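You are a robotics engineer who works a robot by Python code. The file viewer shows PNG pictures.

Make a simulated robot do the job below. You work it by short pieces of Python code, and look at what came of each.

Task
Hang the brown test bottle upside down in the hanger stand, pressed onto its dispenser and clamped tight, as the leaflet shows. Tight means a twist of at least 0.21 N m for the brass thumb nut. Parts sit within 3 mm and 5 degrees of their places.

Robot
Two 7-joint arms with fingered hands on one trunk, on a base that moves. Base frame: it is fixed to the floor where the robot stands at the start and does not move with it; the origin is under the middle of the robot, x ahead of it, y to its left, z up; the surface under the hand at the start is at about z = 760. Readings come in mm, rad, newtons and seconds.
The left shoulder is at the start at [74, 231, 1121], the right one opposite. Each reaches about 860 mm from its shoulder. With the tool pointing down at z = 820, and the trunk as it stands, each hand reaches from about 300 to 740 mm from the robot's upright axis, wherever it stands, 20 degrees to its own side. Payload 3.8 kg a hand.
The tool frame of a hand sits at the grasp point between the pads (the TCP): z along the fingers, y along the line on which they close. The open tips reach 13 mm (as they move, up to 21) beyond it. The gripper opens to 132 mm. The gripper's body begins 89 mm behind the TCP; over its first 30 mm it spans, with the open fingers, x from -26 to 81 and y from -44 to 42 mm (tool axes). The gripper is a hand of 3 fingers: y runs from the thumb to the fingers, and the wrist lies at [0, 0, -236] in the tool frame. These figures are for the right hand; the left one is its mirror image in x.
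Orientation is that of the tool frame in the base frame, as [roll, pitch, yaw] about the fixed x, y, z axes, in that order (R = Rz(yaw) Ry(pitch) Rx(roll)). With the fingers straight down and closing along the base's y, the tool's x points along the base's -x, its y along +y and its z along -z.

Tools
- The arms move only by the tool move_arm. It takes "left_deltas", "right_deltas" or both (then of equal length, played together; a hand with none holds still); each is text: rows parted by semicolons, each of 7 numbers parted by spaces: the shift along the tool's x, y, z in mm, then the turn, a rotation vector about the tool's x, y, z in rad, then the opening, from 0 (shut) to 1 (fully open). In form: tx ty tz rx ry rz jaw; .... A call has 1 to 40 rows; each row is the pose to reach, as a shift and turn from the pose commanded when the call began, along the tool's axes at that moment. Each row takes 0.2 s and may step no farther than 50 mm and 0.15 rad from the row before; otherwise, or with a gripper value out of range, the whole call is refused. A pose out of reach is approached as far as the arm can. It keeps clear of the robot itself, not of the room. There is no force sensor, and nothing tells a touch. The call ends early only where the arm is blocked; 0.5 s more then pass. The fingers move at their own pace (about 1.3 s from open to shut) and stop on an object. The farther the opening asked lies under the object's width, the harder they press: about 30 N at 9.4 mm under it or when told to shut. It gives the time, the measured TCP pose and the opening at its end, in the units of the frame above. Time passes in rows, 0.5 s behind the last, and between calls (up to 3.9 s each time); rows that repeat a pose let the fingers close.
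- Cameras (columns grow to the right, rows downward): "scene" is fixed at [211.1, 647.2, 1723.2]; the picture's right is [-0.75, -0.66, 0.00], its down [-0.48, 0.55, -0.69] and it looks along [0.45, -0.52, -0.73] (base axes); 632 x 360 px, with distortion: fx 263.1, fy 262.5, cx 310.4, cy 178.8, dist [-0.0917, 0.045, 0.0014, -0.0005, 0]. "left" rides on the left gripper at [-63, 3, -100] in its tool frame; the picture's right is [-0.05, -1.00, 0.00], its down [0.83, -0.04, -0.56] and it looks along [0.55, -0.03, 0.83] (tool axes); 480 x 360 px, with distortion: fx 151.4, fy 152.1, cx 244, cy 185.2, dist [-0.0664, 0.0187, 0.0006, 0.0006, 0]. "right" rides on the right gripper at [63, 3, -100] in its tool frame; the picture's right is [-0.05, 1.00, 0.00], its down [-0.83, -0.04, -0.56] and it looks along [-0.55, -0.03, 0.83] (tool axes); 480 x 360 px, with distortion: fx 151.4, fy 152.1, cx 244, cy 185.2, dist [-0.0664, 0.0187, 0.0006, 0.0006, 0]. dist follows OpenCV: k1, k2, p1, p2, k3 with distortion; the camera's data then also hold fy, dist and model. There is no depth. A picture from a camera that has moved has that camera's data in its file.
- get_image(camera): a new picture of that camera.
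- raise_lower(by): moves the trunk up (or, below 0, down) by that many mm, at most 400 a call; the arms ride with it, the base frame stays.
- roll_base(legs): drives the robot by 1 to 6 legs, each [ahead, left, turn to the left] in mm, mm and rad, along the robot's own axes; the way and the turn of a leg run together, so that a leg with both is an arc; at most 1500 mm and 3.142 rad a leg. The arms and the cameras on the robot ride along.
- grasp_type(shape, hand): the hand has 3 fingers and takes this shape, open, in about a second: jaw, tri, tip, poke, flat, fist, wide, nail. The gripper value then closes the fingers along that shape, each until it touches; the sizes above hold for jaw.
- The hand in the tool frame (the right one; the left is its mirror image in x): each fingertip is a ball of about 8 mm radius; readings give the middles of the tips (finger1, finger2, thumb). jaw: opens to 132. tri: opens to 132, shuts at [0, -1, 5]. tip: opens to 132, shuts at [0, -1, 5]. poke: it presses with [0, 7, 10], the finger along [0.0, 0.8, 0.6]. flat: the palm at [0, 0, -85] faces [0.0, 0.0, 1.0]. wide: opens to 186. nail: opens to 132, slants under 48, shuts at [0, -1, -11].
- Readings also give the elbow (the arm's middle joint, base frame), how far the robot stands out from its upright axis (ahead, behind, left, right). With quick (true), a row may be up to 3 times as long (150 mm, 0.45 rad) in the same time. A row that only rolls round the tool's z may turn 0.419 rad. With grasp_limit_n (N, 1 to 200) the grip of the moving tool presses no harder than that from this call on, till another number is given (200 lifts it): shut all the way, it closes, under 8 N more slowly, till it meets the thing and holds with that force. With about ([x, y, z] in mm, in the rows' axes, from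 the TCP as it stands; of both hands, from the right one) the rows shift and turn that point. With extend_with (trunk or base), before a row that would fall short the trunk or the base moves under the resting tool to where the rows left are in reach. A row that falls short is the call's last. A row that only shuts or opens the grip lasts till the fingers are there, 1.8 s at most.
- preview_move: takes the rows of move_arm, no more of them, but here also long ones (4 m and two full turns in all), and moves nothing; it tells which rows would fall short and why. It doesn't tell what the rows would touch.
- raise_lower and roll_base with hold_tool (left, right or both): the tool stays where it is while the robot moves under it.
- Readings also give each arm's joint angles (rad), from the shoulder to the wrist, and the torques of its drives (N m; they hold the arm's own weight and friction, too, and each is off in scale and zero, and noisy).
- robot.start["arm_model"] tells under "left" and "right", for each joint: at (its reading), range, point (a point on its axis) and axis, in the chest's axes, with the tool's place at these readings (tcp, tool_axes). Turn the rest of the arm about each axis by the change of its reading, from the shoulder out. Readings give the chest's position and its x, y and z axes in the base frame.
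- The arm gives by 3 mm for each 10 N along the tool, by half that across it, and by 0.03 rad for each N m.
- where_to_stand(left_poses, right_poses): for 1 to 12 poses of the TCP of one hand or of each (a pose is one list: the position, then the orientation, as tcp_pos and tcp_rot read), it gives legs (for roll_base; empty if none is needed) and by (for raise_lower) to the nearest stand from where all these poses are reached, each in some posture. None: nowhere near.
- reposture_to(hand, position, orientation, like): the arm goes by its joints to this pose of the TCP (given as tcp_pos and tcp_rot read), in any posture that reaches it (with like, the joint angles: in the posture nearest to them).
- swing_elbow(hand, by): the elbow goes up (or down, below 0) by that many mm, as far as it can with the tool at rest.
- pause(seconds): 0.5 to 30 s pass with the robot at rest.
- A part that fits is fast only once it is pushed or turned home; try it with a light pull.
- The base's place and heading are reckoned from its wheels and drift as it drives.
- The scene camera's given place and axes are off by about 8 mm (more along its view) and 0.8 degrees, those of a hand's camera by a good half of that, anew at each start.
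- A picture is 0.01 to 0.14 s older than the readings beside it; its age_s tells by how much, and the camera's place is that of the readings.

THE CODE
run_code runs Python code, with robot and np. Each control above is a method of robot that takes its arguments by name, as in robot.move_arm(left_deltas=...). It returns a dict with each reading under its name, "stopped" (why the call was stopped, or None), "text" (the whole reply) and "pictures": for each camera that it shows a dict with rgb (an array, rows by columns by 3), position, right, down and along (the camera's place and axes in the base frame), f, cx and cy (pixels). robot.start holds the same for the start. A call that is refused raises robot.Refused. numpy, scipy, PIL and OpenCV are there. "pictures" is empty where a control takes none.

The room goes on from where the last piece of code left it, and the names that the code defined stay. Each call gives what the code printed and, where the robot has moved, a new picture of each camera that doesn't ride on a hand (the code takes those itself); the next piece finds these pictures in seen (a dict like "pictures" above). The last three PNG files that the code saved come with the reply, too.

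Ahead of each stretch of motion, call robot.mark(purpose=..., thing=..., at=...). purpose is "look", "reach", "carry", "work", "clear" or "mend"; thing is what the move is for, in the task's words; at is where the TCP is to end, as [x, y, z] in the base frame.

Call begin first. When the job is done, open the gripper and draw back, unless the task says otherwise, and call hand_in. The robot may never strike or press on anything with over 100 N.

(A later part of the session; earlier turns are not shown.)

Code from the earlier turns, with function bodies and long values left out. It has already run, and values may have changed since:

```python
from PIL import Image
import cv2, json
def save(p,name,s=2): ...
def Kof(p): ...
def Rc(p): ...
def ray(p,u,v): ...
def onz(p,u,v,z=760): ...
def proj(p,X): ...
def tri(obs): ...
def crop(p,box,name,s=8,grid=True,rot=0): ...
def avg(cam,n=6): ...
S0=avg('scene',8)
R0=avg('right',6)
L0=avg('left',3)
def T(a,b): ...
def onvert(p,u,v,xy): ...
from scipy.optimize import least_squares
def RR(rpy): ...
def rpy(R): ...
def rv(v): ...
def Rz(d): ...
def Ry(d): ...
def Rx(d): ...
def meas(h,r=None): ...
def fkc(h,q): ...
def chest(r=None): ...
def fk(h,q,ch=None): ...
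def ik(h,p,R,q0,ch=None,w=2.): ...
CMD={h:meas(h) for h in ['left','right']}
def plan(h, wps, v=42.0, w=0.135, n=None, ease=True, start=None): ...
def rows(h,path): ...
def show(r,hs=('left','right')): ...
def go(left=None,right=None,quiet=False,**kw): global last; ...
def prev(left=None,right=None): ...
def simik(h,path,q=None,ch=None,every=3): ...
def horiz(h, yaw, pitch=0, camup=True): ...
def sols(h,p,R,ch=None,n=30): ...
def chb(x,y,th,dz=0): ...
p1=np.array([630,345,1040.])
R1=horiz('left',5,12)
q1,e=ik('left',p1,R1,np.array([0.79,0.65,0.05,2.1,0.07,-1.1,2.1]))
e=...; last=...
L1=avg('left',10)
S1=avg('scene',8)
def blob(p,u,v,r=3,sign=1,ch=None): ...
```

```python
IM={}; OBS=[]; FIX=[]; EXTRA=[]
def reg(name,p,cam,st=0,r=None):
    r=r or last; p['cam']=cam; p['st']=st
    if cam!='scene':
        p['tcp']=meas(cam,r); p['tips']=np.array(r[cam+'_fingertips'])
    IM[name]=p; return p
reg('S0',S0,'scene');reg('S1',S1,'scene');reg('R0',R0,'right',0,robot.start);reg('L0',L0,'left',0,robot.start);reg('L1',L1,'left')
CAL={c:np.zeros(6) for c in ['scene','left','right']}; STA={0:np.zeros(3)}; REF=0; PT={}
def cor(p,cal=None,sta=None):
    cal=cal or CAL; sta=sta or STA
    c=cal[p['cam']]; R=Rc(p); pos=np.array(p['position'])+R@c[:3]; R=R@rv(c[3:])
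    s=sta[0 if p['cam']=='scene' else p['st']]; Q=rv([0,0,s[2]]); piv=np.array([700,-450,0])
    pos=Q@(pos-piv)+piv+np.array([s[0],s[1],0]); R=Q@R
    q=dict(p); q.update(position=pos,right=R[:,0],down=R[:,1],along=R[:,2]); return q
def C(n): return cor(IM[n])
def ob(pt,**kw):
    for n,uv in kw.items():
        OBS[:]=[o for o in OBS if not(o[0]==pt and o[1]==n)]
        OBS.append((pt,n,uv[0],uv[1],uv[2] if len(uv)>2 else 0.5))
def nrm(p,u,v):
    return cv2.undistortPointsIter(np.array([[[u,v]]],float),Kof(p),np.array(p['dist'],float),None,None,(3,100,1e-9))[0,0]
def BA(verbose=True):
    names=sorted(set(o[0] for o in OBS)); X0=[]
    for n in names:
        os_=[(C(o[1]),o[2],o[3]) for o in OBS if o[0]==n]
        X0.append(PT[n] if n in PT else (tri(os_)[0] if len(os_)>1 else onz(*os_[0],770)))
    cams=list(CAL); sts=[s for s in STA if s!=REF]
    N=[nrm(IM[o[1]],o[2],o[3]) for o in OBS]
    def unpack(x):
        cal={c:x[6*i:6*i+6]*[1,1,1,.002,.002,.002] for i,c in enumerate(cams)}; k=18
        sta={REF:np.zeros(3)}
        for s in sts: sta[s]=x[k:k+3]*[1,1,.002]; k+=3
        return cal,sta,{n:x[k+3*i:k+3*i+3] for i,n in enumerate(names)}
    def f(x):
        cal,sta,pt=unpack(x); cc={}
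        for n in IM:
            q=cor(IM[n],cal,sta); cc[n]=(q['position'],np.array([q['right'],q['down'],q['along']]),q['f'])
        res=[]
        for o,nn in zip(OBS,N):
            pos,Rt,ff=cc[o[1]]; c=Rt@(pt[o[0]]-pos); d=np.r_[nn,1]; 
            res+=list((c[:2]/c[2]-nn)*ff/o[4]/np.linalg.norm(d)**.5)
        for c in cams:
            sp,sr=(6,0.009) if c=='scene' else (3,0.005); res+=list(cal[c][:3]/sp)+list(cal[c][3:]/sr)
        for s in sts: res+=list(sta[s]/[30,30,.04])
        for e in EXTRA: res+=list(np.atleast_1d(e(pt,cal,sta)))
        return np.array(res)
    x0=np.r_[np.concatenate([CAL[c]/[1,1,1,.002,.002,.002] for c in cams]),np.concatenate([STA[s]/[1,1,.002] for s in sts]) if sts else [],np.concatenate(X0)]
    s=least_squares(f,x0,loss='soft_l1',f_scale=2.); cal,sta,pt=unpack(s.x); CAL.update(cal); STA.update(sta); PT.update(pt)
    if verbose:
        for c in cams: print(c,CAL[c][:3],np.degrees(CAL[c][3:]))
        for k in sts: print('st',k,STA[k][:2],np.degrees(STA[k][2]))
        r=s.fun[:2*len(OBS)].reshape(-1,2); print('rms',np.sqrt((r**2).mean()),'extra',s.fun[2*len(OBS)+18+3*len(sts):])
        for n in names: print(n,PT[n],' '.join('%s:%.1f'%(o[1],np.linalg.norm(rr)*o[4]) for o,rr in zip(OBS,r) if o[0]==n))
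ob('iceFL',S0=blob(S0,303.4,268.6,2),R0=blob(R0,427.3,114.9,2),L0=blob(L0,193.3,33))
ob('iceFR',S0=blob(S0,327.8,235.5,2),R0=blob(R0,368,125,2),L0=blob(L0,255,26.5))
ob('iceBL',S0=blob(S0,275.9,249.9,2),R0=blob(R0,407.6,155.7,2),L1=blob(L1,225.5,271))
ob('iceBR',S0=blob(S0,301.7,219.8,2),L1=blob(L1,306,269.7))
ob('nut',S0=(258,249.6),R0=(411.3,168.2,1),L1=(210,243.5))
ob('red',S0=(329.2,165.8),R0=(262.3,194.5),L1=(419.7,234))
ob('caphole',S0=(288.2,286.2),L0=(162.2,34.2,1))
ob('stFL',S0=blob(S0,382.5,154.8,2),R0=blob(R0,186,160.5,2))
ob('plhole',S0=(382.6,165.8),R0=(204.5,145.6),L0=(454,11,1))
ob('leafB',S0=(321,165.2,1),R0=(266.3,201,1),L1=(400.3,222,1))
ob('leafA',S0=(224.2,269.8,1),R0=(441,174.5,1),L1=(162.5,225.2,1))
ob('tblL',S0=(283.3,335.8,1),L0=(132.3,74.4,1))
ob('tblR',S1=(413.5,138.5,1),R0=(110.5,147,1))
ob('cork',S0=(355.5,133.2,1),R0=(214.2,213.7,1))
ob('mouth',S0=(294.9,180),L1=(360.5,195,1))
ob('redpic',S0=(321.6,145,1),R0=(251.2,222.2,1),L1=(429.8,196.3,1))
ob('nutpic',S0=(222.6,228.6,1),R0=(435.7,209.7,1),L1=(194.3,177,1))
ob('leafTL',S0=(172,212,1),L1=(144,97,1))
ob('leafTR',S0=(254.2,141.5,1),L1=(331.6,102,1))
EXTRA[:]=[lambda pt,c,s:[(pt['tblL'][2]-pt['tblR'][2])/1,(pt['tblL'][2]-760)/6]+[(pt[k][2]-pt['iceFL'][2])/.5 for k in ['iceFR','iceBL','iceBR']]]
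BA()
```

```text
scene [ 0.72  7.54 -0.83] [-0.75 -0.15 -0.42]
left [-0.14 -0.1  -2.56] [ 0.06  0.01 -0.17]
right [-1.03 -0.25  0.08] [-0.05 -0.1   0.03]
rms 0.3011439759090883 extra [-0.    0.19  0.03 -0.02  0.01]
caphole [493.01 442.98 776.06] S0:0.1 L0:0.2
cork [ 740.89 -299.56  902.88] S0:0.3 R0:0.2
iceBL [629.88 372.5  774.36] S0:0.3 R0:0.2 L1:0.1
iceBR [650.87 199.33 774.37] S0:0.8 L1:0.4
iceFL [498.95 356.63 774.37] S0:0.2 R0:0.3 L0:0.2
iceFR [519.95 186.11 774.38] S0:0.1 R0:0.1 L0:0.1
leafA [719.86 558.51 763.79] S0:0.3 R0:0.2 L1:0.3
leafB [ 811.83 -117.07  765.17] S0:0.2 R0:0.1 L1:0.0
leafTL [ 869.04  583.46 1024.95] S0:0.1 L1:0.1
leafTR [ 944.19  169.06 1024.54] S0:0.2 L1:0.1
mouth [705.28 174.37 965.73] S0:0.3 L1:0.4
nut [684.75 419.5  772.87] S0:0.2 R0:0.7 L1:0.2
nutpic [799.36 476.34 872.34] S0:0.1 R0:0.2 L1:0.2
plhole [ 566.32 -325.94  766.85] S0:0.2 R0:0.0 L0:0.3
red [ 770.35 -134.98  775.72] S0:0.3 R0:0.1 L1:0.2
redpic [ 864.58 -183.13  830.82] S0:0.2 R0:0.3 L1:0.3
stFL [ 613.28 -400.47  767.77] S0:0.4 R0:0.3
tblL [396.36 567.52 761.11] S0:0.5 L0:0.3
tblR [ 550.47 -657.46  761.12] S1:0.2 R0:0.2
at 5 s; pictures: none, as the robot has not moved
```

```python
def circ(c,r,R=np.eye(3),n=48):
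    t=np.linspace(0,2*np.pi,n); return np.array(c)+(np.c_[np.cos(t),np.sin(t),0*t]*r)@R.T
def over(p,box,name,curves=(),s=10,grid=True,gain=1.,gam=1.,rot=0):
    a=np.asarray(p['rgb'],float); a=(np.clip(a*gain/255,0,1)**gam*255).astype(np.uint8); x0,y0,x1,y1=box
    im=cv2.resize(a[y0:y1,x0:x1],None,fx=s,fy=s,interpolation=cv2.INTER_CUBIC)
    cols=[(0,255,0),(255,0,255),(0,255,255),(255,128,0)]
    for i,cv in enumerate(curves):
        uv=np.atleast_2d(proj(p,cv)); q=((uv-[x0,y0]+.5)*s*16).round().astype(np.int32)
        if len(q)==1: cv2.circle(im,tuple(int(x) for x in q[0]),48,cols[i%4],1,cv2.LINE_AA,4)
        else: cv2.polylines(im,[q],False,cols[i%4],1,cv2.LINE_AA,4)
    if grid:
        for x in range((x0+9)//10*10,x1,10):
            X=int((x-x0+.5)*s); cv2.line(im,(X,0),(X,8),(255,255,0),1); cv2.putText(im,str(x),(X-12,20),0,.35,(255,255,0),1)
        for y in range((y0+9)//10*10,y1,10):
            Y=int((y-y0+.5)*s); cv2.line(im,(0,Y),(8,Y),(255,255,0),1); cv2.putText(im,str(y),(10,Y+4),0,.35,(255,255,0),1)
    if rot: im=np.rot90(im,rot).copy()
    if name: Image.fromarray(im).save(name)
    return im
B=np.array([706,174.])
bc=[circ([*B,761],29),circ([*B,876],29),circ([*B,915],12),circ([*B,965],12.5)]
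a=over(C('S0'),(275,170,320,222),None,bc,16); b=over(C('L1'),(292,183,372,266),None,bc,10)
Image.fromarray(np.hstack([a[:830],b[:830]])).save('a.png')
def T2(*o):
    X,e=tri([(C(n),u,v) for n,u,v in o]); return X,np.round(e,1)
print('collar',T2(('S0',355,137.5),('R0',215.5,207.5)))
print('lever',T2(('S0',355.5,158.7),('R0',224,180.5)),onz(C('S1'),349,149.3,767))
print('postfoot',T2(('S0',364.5,139.5),('R0',184.3,195.5)))
print('fork corner',T2(('S0',363,123.8),('R0',184,218.5)))
for uv in [(382.9,157),(356.5,145.5),(369,132),(393.3,142.5)]: print(onz(C('S1'),*uv,765))
print(onvert(C('S1'),375.8,78.5,(770,-457)),onvert(C('S1'),375,85,(770,-457)))
print('ring',onz(C('S1'),378.7,124.5,895))
```

```text
collar (array([ 739.99, -299.6 ,  875.95]), array([1.1, 1.1]))
lever (array([ 705.82, -279.21,  763.62]), array([0.3, 0.3])) [ 775.03 -315.04  767.  ]
postfoot (array([ 761.27, -446.8 ,  768.18]), array([2.7, 2.7]))
fork corner (array([ 766.31, -407.93,  893.45]), array([0.4, 0.4]))
[ 602.56 -389.09  765.  ]
[ 763.91 -372.11  765.  ]
[ 779.69 -526.38  765.  ]
[ 621.6  -537.77  765.  ]
[ 766.37 -458.83 1132.85] [ 764.66 -459.68 1099.  ]
ring [ 698.92 -457.6   895.  ]
at 5 s; pictures: a.png
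```

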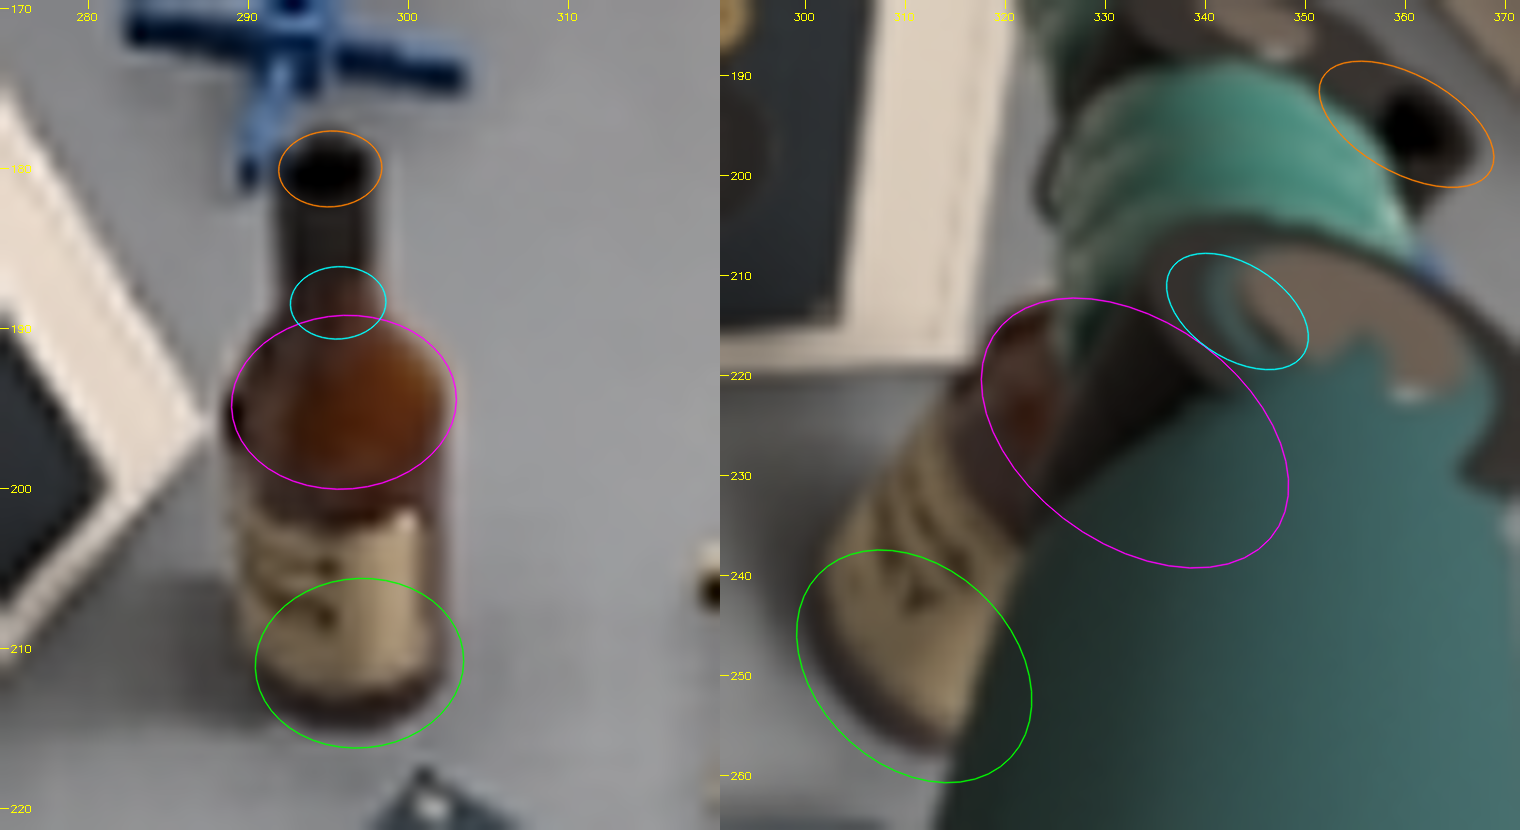

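```python
print('pin',T2(('S0',313.3,224),('R0',375.5,150)))
print('shaft',T2(('S0',302,235),('R0',402,146.3),('L1',276,305)))
B=np.array([711,173.]); Rg=horiz('left',-10,0); zf=Rg[:,2]
pre=np.r_[B,872]-zf*105
pa=plan('left',[([595,260,950],horiz('left',-3,6)),(pre,Rg)])
prev(left=pa+[(np.r_[B,852],Rg,1)]); simik('left',pa,every=2)
```

```text
pin (array([584.03, 205.79, 818.64]), array([1.9, 1.9]))
shaft (array([576.43, 278.07, 826.24]), array([2. , 1.9, 1. ]))
every row is in reach
left fingertips at the last pose, as now bent (base frame): [[729.0, 245.0, 864.0], [729.0, 245.0, 840.0], [702.0, 98.0, 852.0]]
0 [ 625.12  333.14 1027.44] [ 0.79  1.32 -0.25  2.2   0.21 -1.06  2.77] 0.0 elbow [ 192.5   530.36 1012.68]
2 [605.58 285.69 977.2 ] [ 0.69  1.17 -0.33  2.26 -0.06 -1.01  2.81] 0.0 elbow [182.74 514.61 958.46]
4 [598.96 238.38 925.48] [ 0.63  0.99 -0.44  2.21 -0.35 -0.89  2.84] 0.0 elbow [171.86 485.47 902.91]
6 [606.16 199.09 880.91] [ 0.61  0.83 -0.5   2.06 -0.6  -0.72  2.9 ] 0.0 elbow [164.52 450.3  860.6 ]
7 [607.6  191.23 872.  ] [ 0.6   0.79 -0.51  2.03 -0.65 -0.69  2.92] 0.0 elbow [162.65 442.27 852.69]
at 5 s; pictures: scene
```

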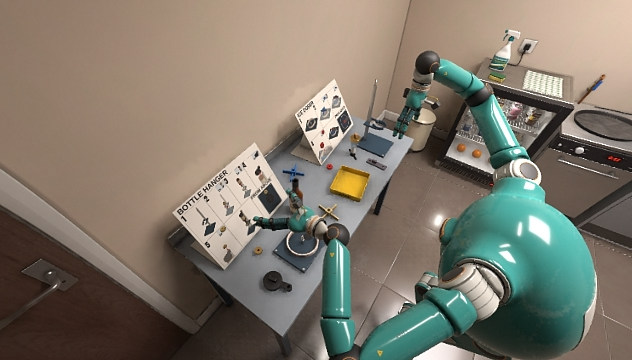

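```python
Rg=horiz('left',8,8); zf=Rg[:,2]
pre=np.r_[B,862]-zf*100
pa=plan('left',[([598,245,955],horiz('left',6,10)),(pre,Rg)])
robot.mark(purpose='reach',thing='brown test bottle',at=[711,173,850])
go(left=pa)
L2=reg('L2',avg('left',5),'left')
bc=[circ([*B,761],27),circ([*B,872],27),circ([*B,915],11),circ([*B,962],11)]
over(C('L2'),(0,0,480,360),'a.png',bc,3)
```

```text
t 7.5 stopped None
left [614.3 157.9 875.8] err [ 1.36 -1.32 -0.12] [ 0.28 -0.07 -0.16] w 132.0 
   q [0.763, 0.508, -0.571, 2.03, -0.62, -1.21, 2.653] tq [9.52, 3.37, 3.12, 5.51, -0.66, 0.45, 0.04]
at 8 s; pictures: scene, a.png
```

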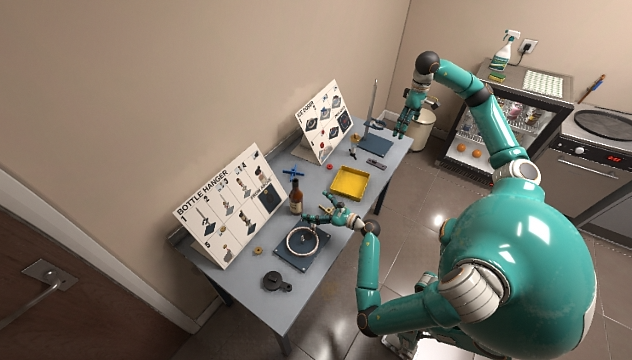

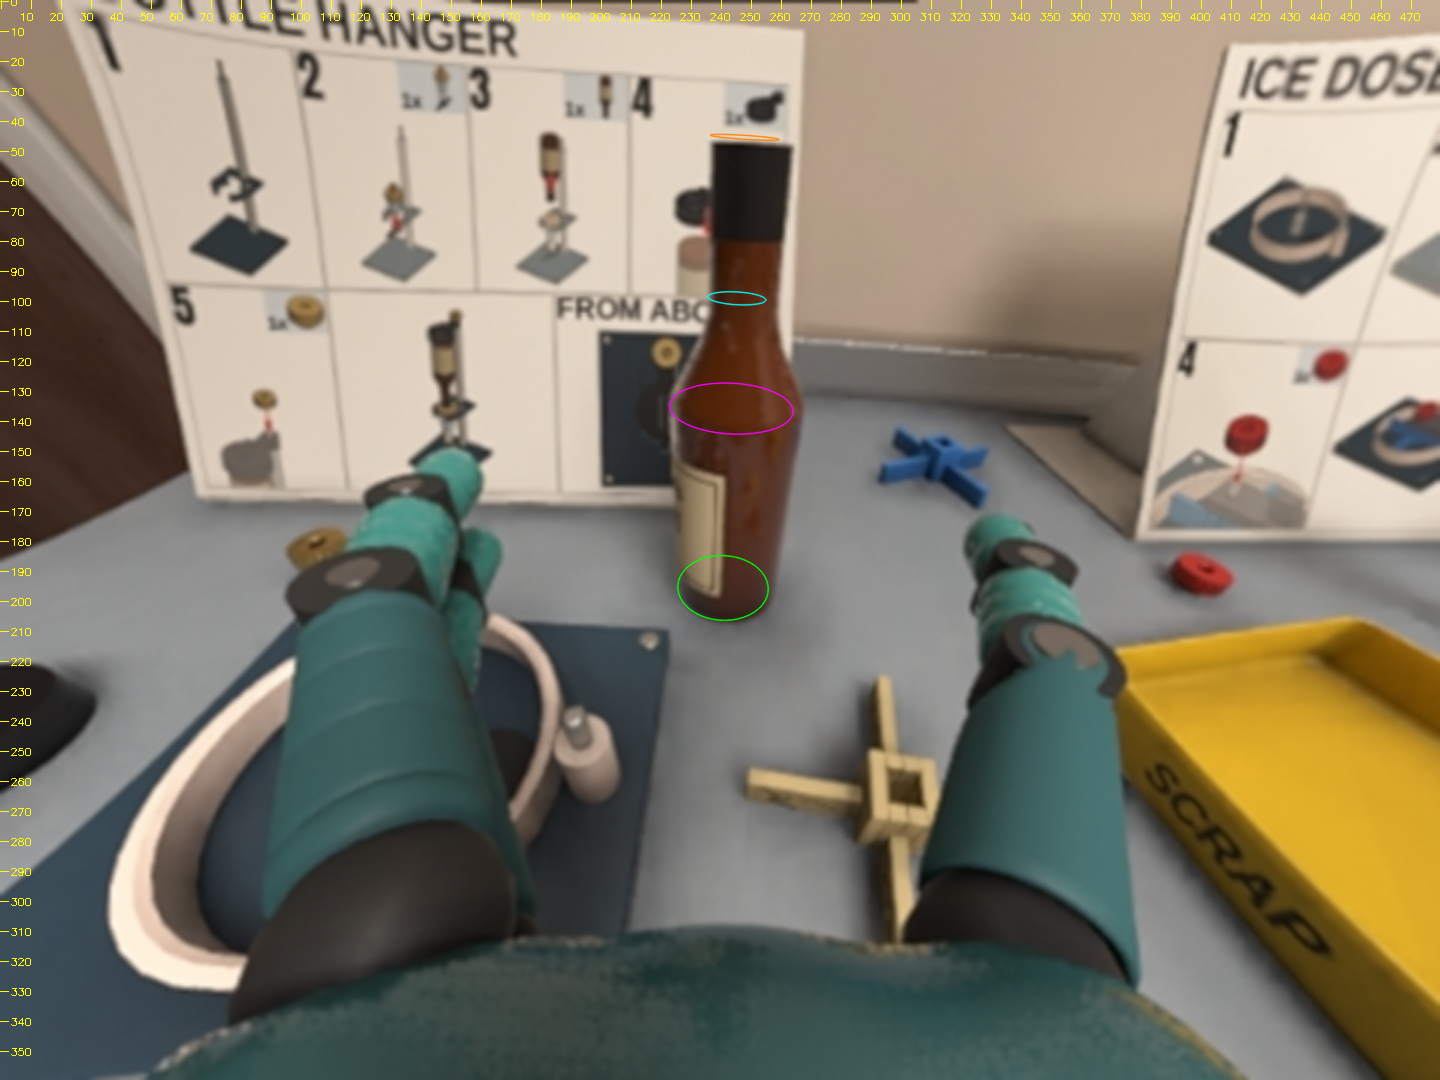

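```python
crop(L2,(205,35,285,215),'a.png',7)
crop(L2,(50,10,280,170),'b.png',7,False)
ob('iceBR',L2=blob(L2,216.3,212.7))
ob('red',L2=(401.5,188,0.7)); ob('nut',L2=(105,180.5,1)); ob('leafB',L2=(378,180.3,1)); ob('leafA',L2=(65,166.3,1)); ob('leafTR',L2=(267.5,10,1))
ob('redpic',L2=(415.3,144.5,1)); ob('nutpic',L2=(101.3,103.3,1))
OBS[:]=[o for o in OBS if o[0]!='mouth']
BA()
```

```text
scene [-0.29  7.72 -1.89] [-0.71 -0.09 -0.45]
left [-0.21  0.52 -2.55] [ 0.1   0.08 -0.2 ]
right [-1.4   0.22 -0.39] [-0.02 -0.16  0.01]
rms 0.3514898496550531 extra [-0.01  0.18  0.02 -0.05  0.1 ]
caphole [492.83 442.85 776.1 ] S0:0.1 L0:0.2
cork [ 740.98 -300.48  903.37] S0:0.3 R0:0.2
iceBL [629.85 371.99 774.08] S0:0.4 R0:0.1 L1:0.2
iceBR [650.89 198.96 774.16] S0:0.8 L1:0.3 L2:0.1
iceFL [498.97 356.3  774.11] S0:0.2 R0:0.3 L0:0.2
iceFR [520.07 185.69 774.12] S0:0.1 R0:0.1 L0:0.1
leafA [720.97 558.74 761.38] S0:0.2 R0:0.6 L1:0.3 L2:0.3
leafB [ 811.43 -119.93  763.59] S0:0.1 R0:0.7 L1:0.5 L2:0.8
leafTL [ 869.65  583.75 1024.31] S0:0.2 L1:0.1
leafTR [ 945.45  168.08 1024.21] S0:0.1 L1:0.1 L2:0.0
nut [684.96 419.01 772.56] S0:0.1 R0:0.7 L1:0.2 L2:0.5
nutpic [800.71 476.19 871.01] S0:0.2 R0:0.3 L1:0.3 L2:0.3
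plhole [ 566.37 -326.93  767.46] S0:0.2 R0:0.1 L0:0.2
red [ 770.08 -135.88  777.13] S0:0.4 R0:0.2 L1:0.3 L2:0.7
redpic [ 863.54 -184.83  831.84] S0:0.4 R0:0.3 L1:0.7 L2:0.7
stFL [ 613.03 -401.35  768.7 ] S0:0.4 R0:0.3
tblL [395.99 567.37 761.07] S0:0.4 L0:0.3
tblR [ 550.54 -659.63  761.07] S1:0.3 R0:0.2
at 8 s; pictures: a.png, b.png
```

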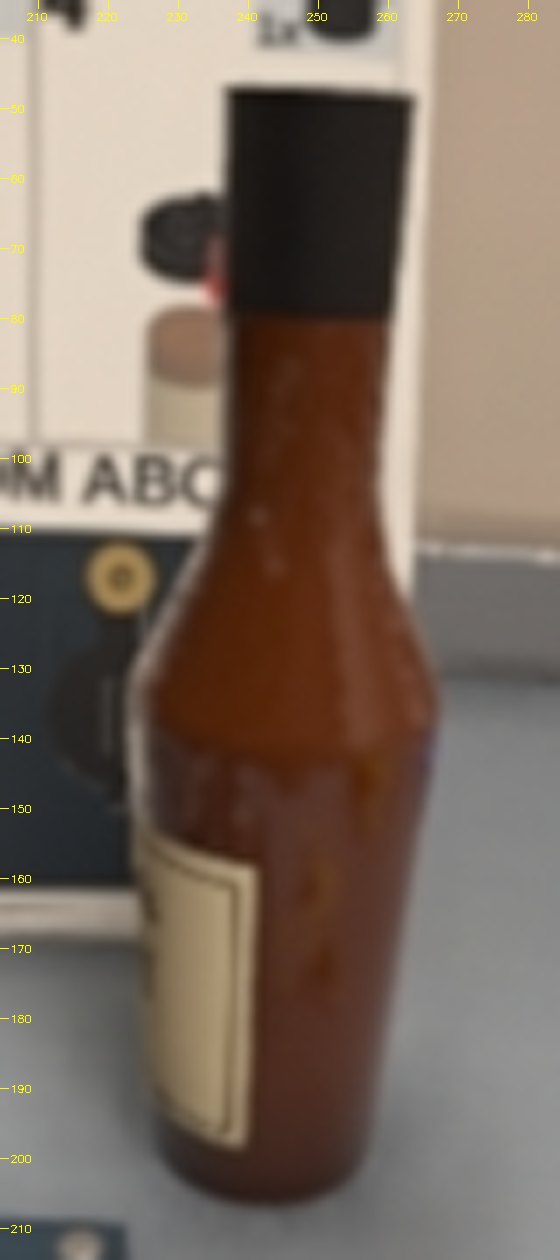

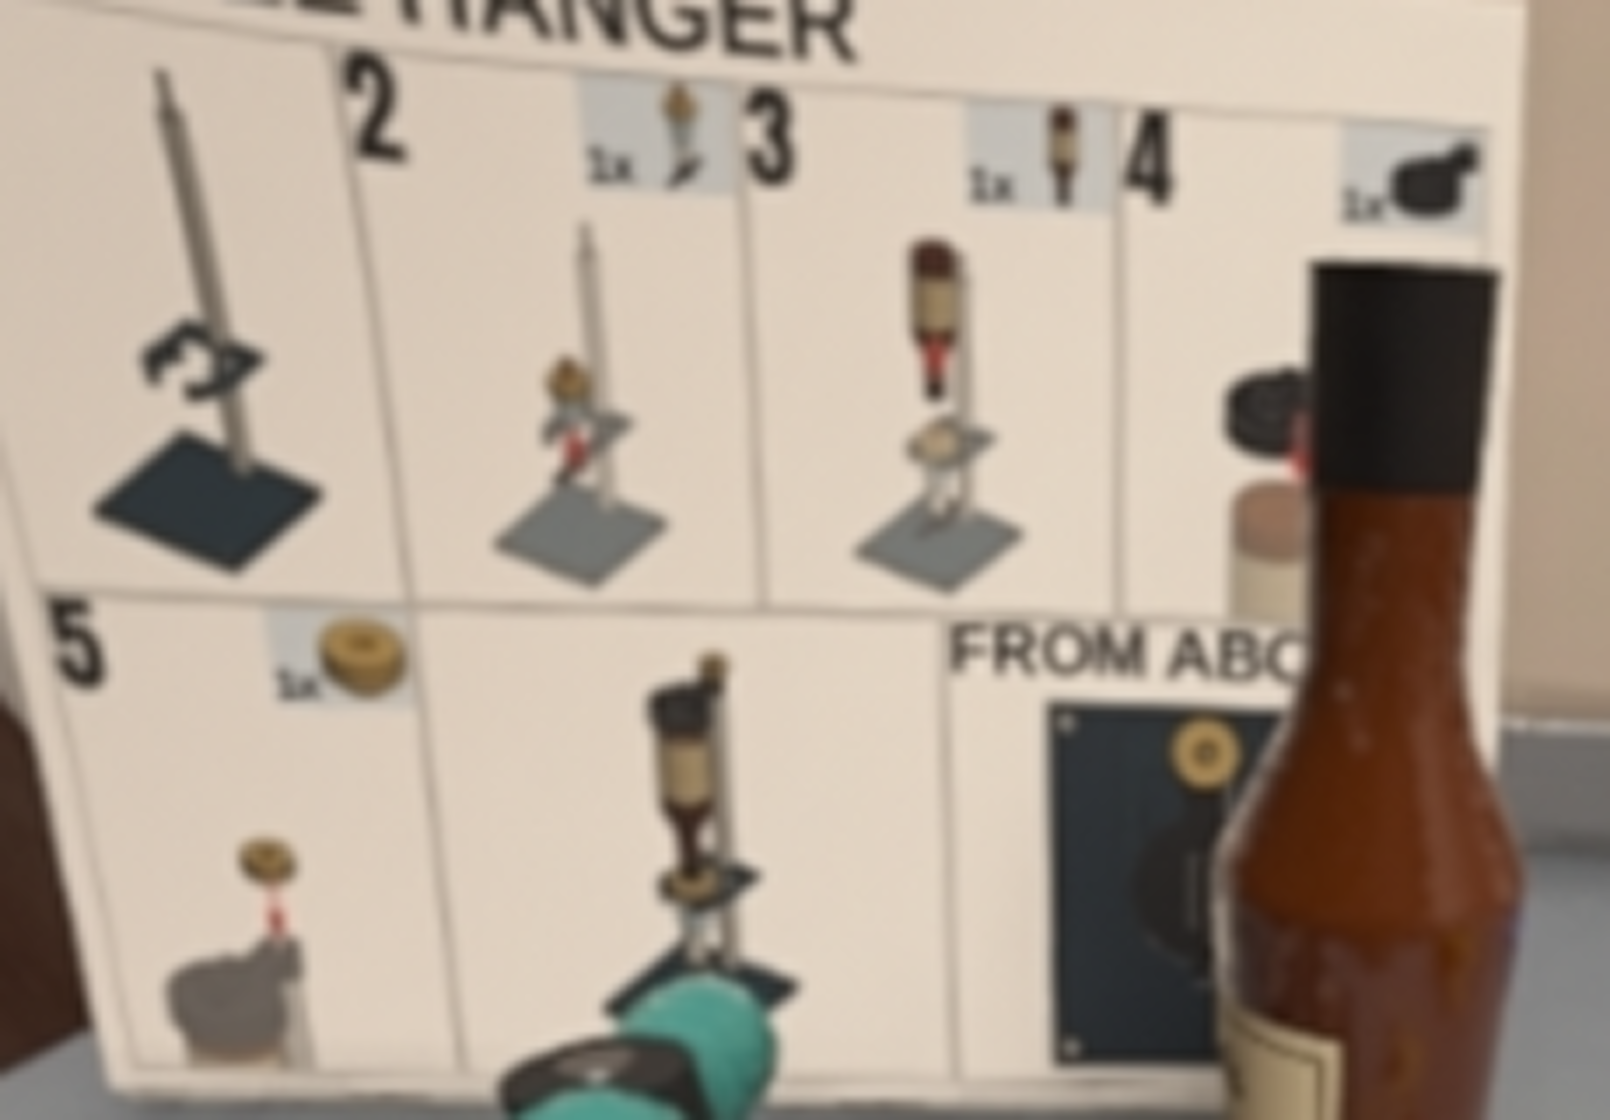

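```python
def axd(p,u,v,xy):
    o,d=ray(p,u,v); d2=d[:2]/np.linalg.norm(d[:2]); w=np.array(xy)-o[:2]; return abs(w[0]*d2[1]-w[1]*d2[0])
body=[('L2',266.3,145),('L2',257.6,195),('L2',226.7,195),('L2',222.8,137),('S0',288.4,195),('S0',289.3,208),('S0',302.9,195),('S0',302.8,208),('L1',302.6,237),('L1',314.2,222)]
neck=[('L2',236.7,48),('L2',263.9,49),('L2',237,78),('L2',260.8,79),('S0',291.8,183),('S0',297.9,183)]
def f(x):
    return [axd(C(n),u,v,x[:2])-x[2] for n,u,v in body]+[axd(C(n),u,v,x[:2])-x[3] for n,u,v in neck]+[np.linalg.norm(onz(C('L2'),243,206.3,761)[:2]-x[:2])-x[2]]
s=least_squares(f,[711,171,28,13]); print(s.x,s.fun)
B=s.x[:2].copy()
print(onvert(C('L2'),250,47.6,B),onvert(C('L2'),267,136,B),onvert(C('L2'),260.8,79.5,B))
```

```text
[712.58 170.09  29.12  12.69] [ 0.19 -1.17 -1.75  0.79  0.59  1.86  1.61 -0.38 -0.27 -1.32  0.81  0.28 -0.08  0.2  -0.65 -0.57 -0.17]
[712.51 170.68 960.04] [711.55 141.69 872.99] [713.15 157.16 934.26]
at 8 s; pictures: none, as the robot has not moved
```

```python
pg=np.r_[B,850]-2*zf
pa=plan('left',[(pg,Rg,0.62)],v=30)
go(left=pa)
L3=reg('L3',avg('left',3),'left')
print(last['left_fingertips'])
bc=[circ([*B,761],29),circ([*B,873],29),circ([*B,934],12.7),circ([*B,960],12.7)]
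over(C('L3'),(0,0,480,360),'a.png',bc,3)
```

```text
t 9.0 stopped None
left [709.9 168.8 849.5] err [-0.72 -1.01 -0.78] [ 0.24 -0.02 -0.21] w 89.3 
   q [0.88, 0.389, -0.421, 1.632, -0.621, -0.915, 2.649] tq [13.0, 2.76, 2.28, 6.0, -0.62, 0.28, -0.01]
[[-12.5, 50.0, 4.5], [12.0, 50.4, 4.8], [0.3, -51.2, 3.8]]
at 9 s; pictures: scene, a.png
```

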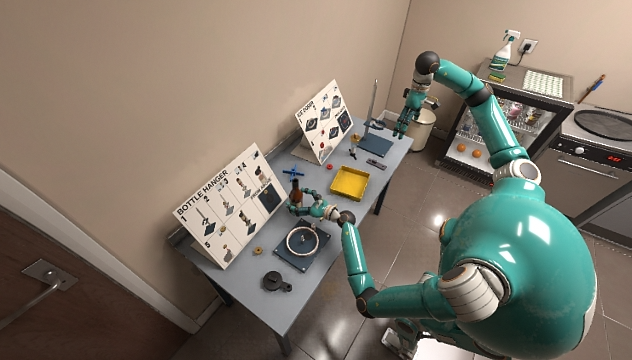

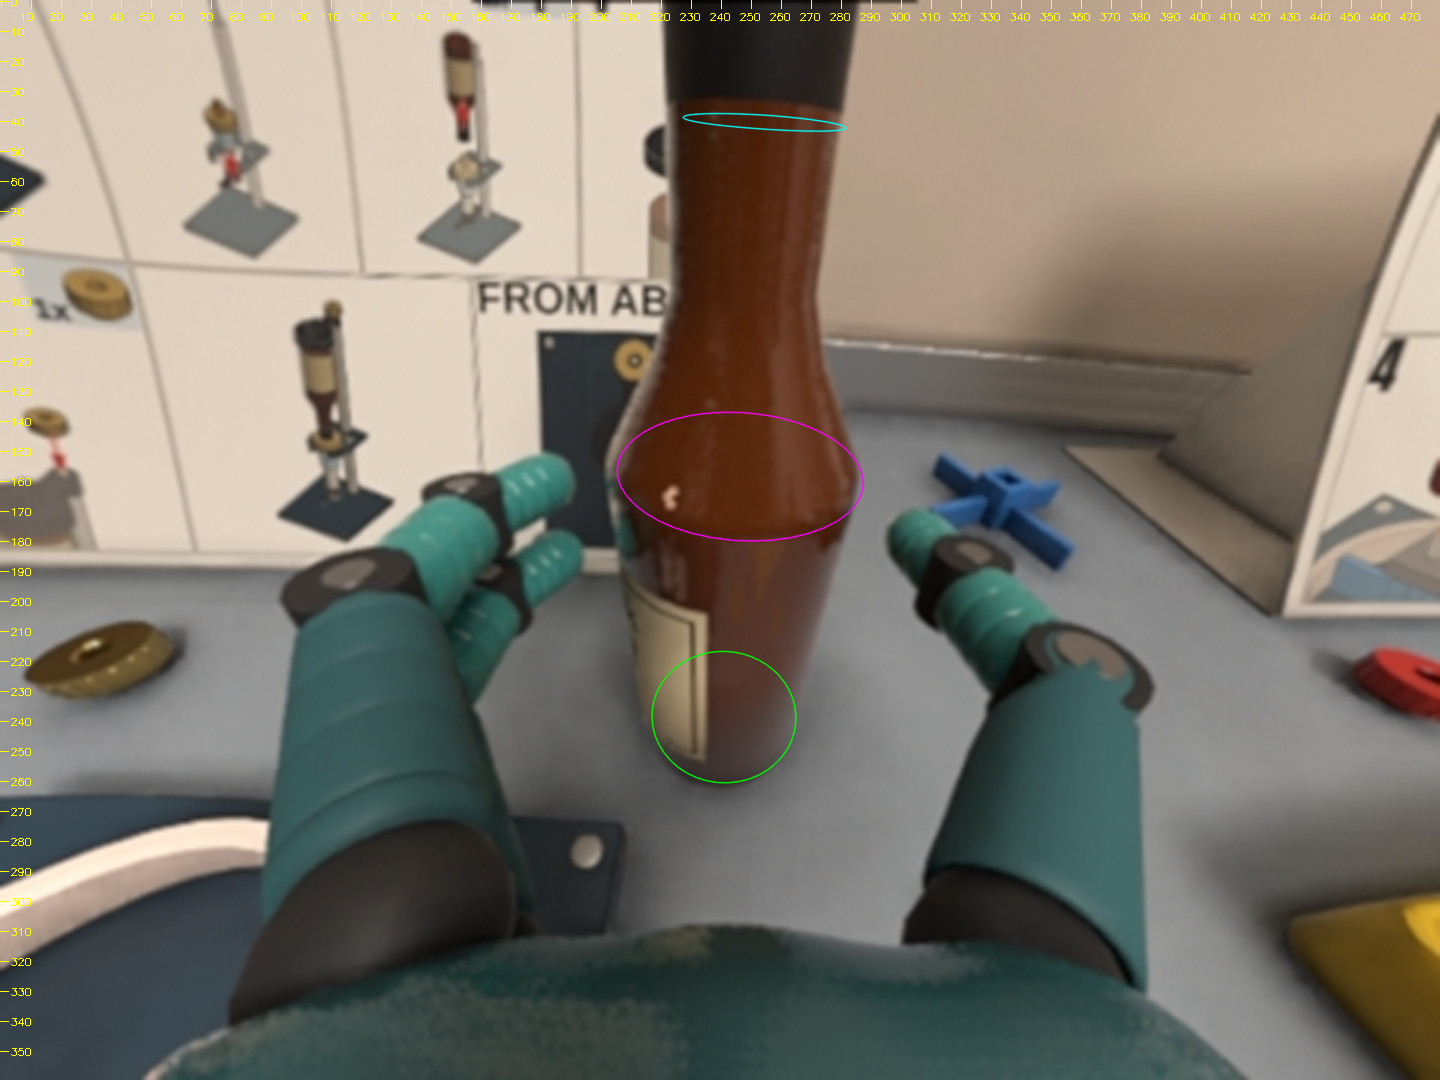

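```python
def sph(p,c,r=8):
    d=np.array(c)-p['position']; D=np.linalg.norm(d); d=d/D; a=np.cross(d,[0.1,0.2,1]); a/=np.linalg.norm(a); b=np.cross(d,a)
    return circ(np.array(c)-d*r*r/D,r*np.sqrt(1-r*r/D/D),np.array([a,b,d]).T)
def tipc(n):
    p=C(n); s=STA[p['st']]; t,R=p['tcp']; return [sph(p,w2(t+R@x,p['st'])) for x in p['tips']]
def w2(X,st):
    s=STA[st]; piv=np.array([700,-450,0]); return rv([0,0,s[2]])@(np.array(X)-piv)+piv+np.array([s[0],s[1],0])
over(C('L3'),(160,135,335,215),'a.png',tipc('L3'),9)
over(C('L2'),(125,135,355,215),'b.png',tipc('L2'),7)
crop(L3,(50,0,200,190),'c.png',7,False)
```

```text
at 9 s; pictures: a.png, b.png, c.png
```

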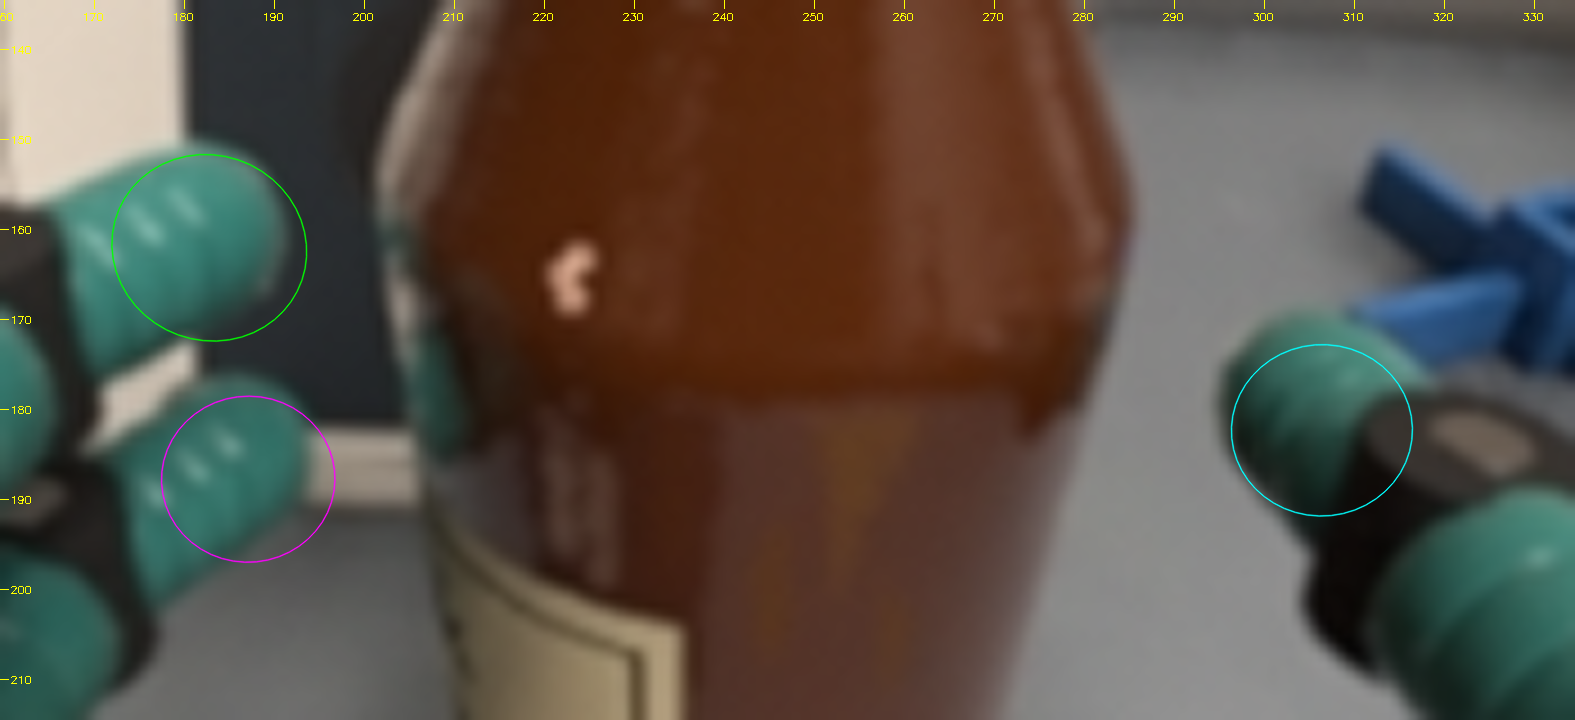

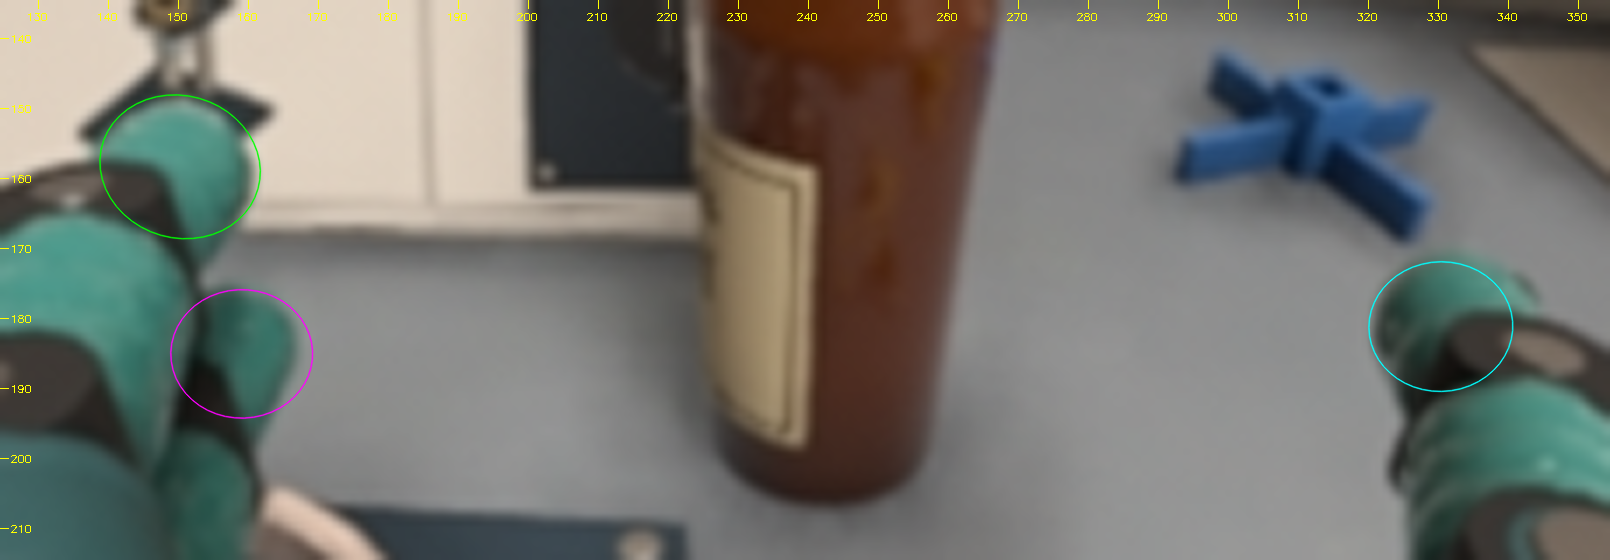

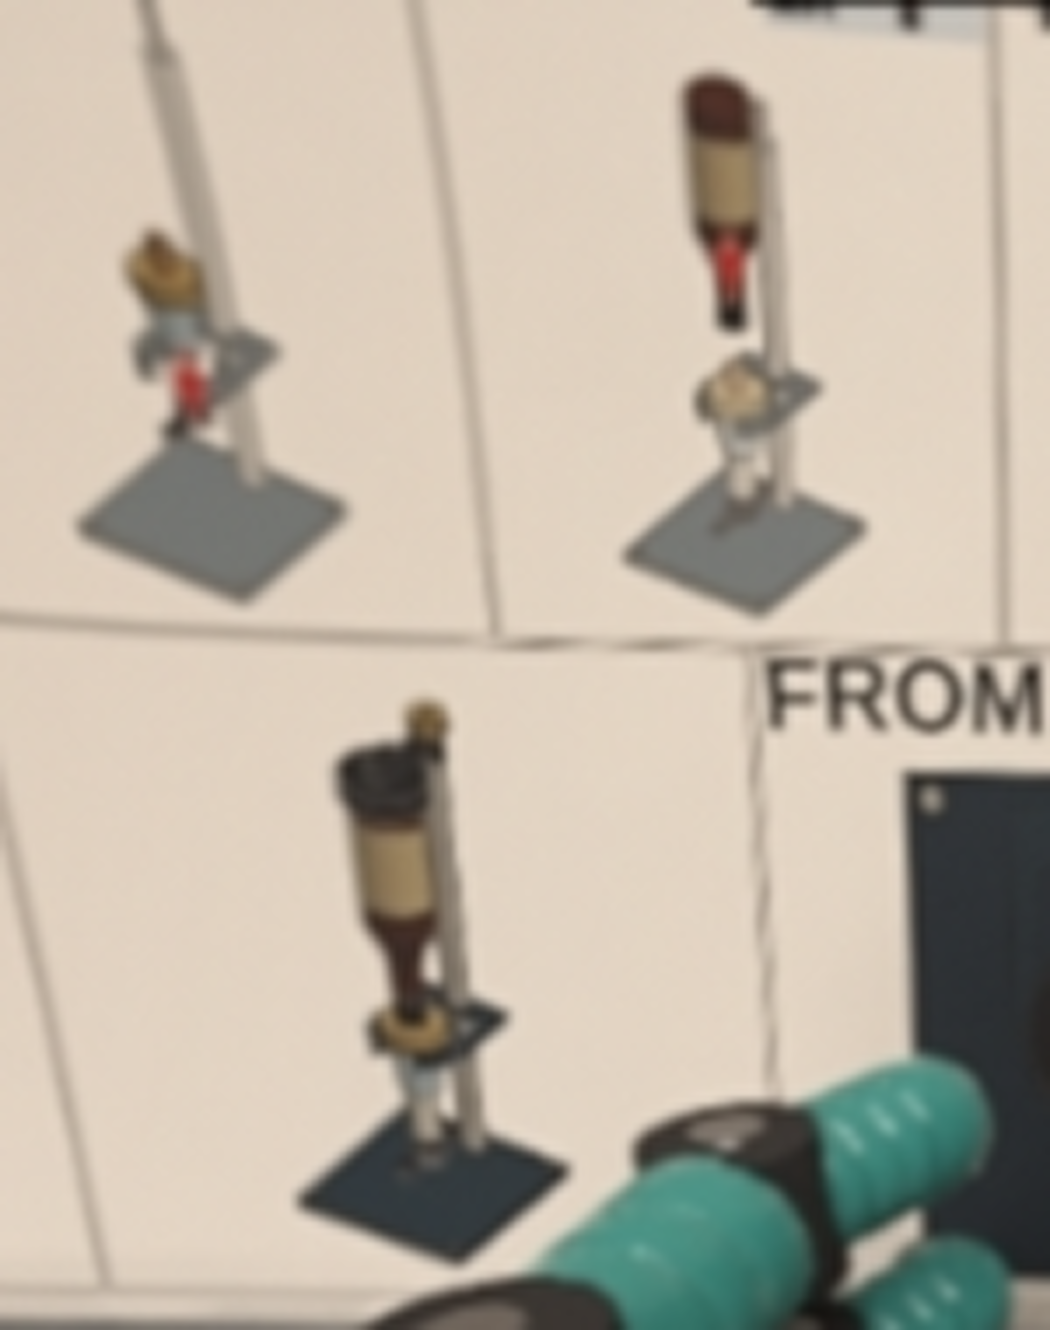

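```python
go(left=[(CMD['left'][0],CMD['left'][1],0.)])
print(last['left_fingertips'])
L4=reg('L4',avg('left',3),'left')
over(C('L4'),(0,0,480,360),'a.png',bc+tipc('L4'),3)
```

```text
t 10.8 stopped None
left [710.1 168.3 849.2] err [-0.52 -1.51 -1.08] [ 0.25  0.04 -0.21] w 51.4 
   q [0.88, 0.387, -0.421, 1.63, -0.623, -0.915, 2.649] tq [13.31, 3.14, 2.42, 6.03, -0.49, 0.39, 0.04]
[[-12.6, 34.9, 4.4], [12.4, 35.0, 5.6], [0.4, -34.2, 4.1]]
at 11 s; pictures: scene, a.png
```

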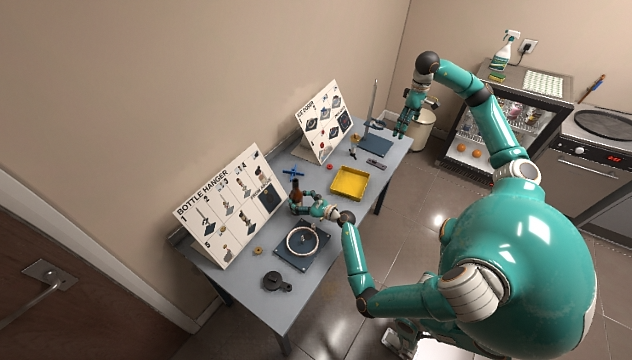

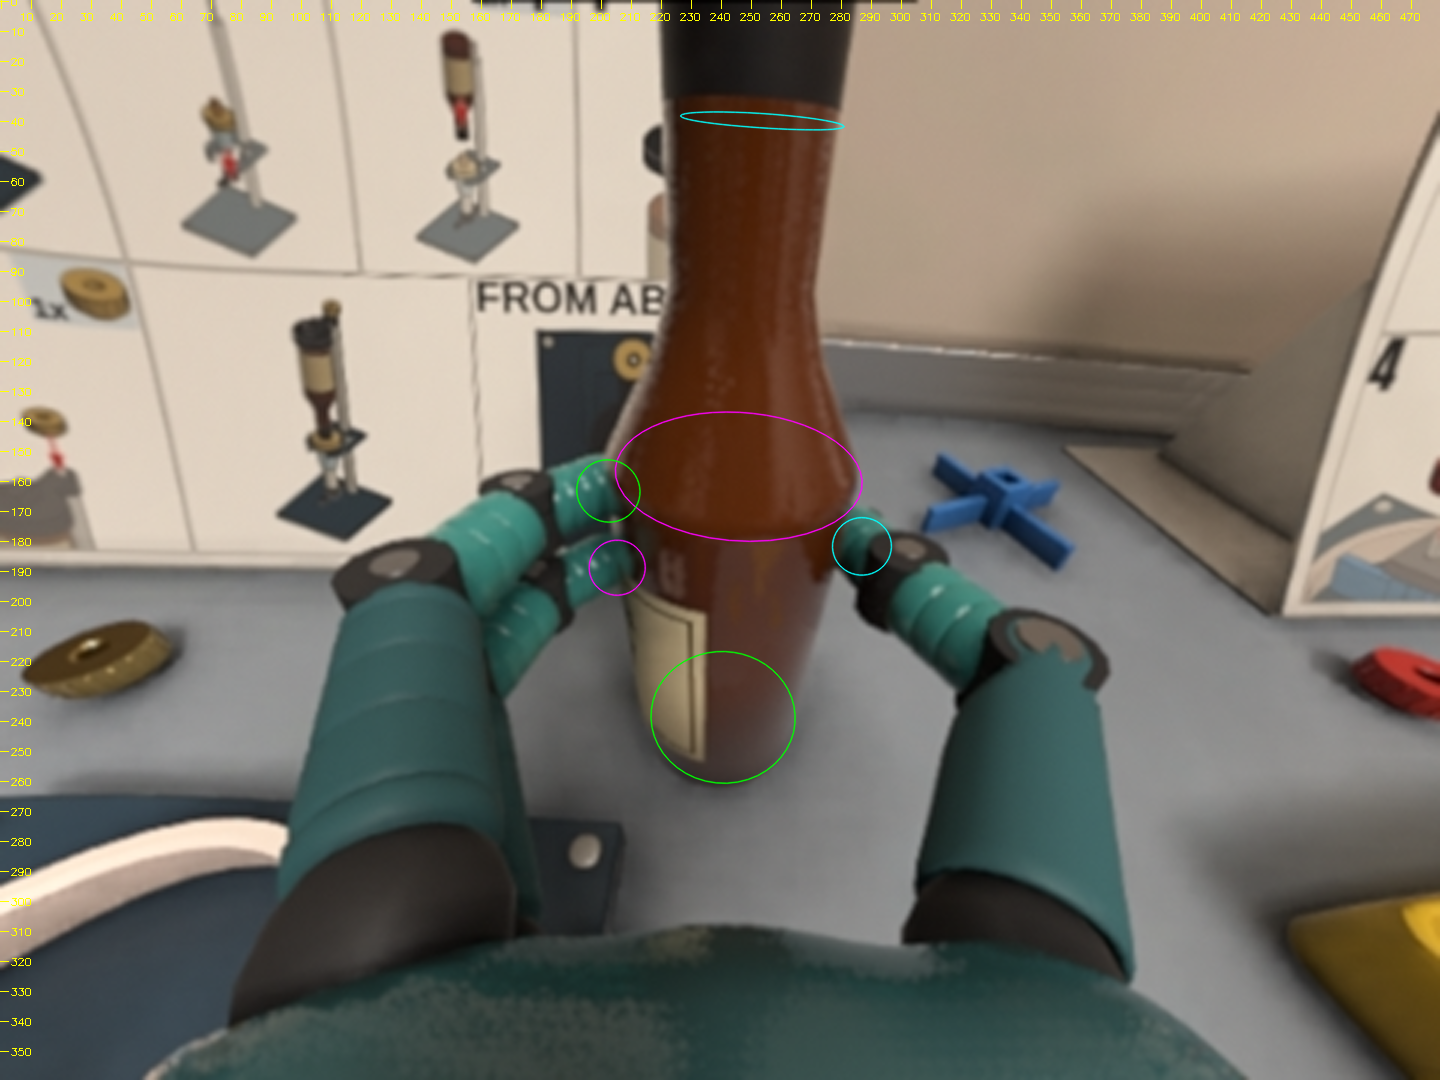

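```python
tg,Rg_=meas('left')
BOT=dict(mouth=Rg_.T@(np.r_[B,960]-tg),axis=Rg_.T@np.array([0,0,1.]))
print(BOT)
robot.mark(purpose='carry',thing='brown test bottle',at=[590,200,1010])
pa=plan('left',[(CMD['left'][0]+[0,0,45],None),([670,180,970],None),([590,200,1010],horiz('left',-5,4))],v=38)
go(left=pa)
L5=reg('L5',avg('left',2),'left')
Image.fromarray(np.hstack([L4['rgb'],L5['rgb']]).astype(np.uint8)).resize((1920,720)).save('a.png')
def down(h,yaw,tilt=0):
    # fingers down; camera looks toward yaw; tilt leans the fingers toward yaw
    return horiz(h,yaw,90-tilt,False) if 0 else Rz(yaw)@Ry(-tilt)@(np.diag([-1,1,-1.]) if h=='right' else np.diag([1,-1,-1.]))
ch=chb(160,-310,0)
q=np.array(last['right_joint angles'])
for p,R in [([700,-330,1020],down('right',-25,10)),([741,-300,893],down('right',-25,10)),([620,-465,980],down('right',7,10)),([700,-457,917],down('right',7,10)),([640,-620,960],down('right',60,10))]:
    q,e=ik('right',np.array(p),R,q,ch); print(p,q,e,fk('right',q,ch)[2][3])
```

```text
{'mouth': array([-110.09,    1.92,  -12.76]), 'axis': array([-0.99,  0.  , -0.14])}
t 12.8 stopped None
left [ 589.7  202.3 1009.5] err [-0.3  2.3 -0.5] [-0.13  0.01  0.12] w 50.2 
   q [0.738, 0.693, -0.218, 2.351, -0.091, -1.138, 2.33] tq [11.83, 5.51, 4.37, 5.37, -1.34, 1.34, 0.02]
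[700, -330, 1020] [ 2.76  0.62 -2.17  1.45 -0.82  1.18  3.  ] 0.09815849883273729 [ 476.75 -532.01 1334.7 ]
[741, -300, 893] [ 2.54  0.41 -2.25  1.28 -0.84  0.99  3.  ] 0.0073982515770732735 [ 521.47 -478.65 1259.18]
[620, -465, 980] [ 2.88  1.13 -2.32  2.08 -1.09  0.97  2.56] 0.027669959557236622 [ 419.92 -688.43 1340.59]
[700, -457, 917] [ 2.63  0.97 -2.3   1.81 -1.11  0.87  2.45] 0.010782025483889703 [ 481.6  -650.53 1299.28]
[640, -620, 960] [ 2.68  1.6  -2.27  1.91 -1.11  1.18  1.13] 0.0340612274803983 [ 367.55 -806.13 1250.43]
at 13 s; pictures: scene, a.png
```

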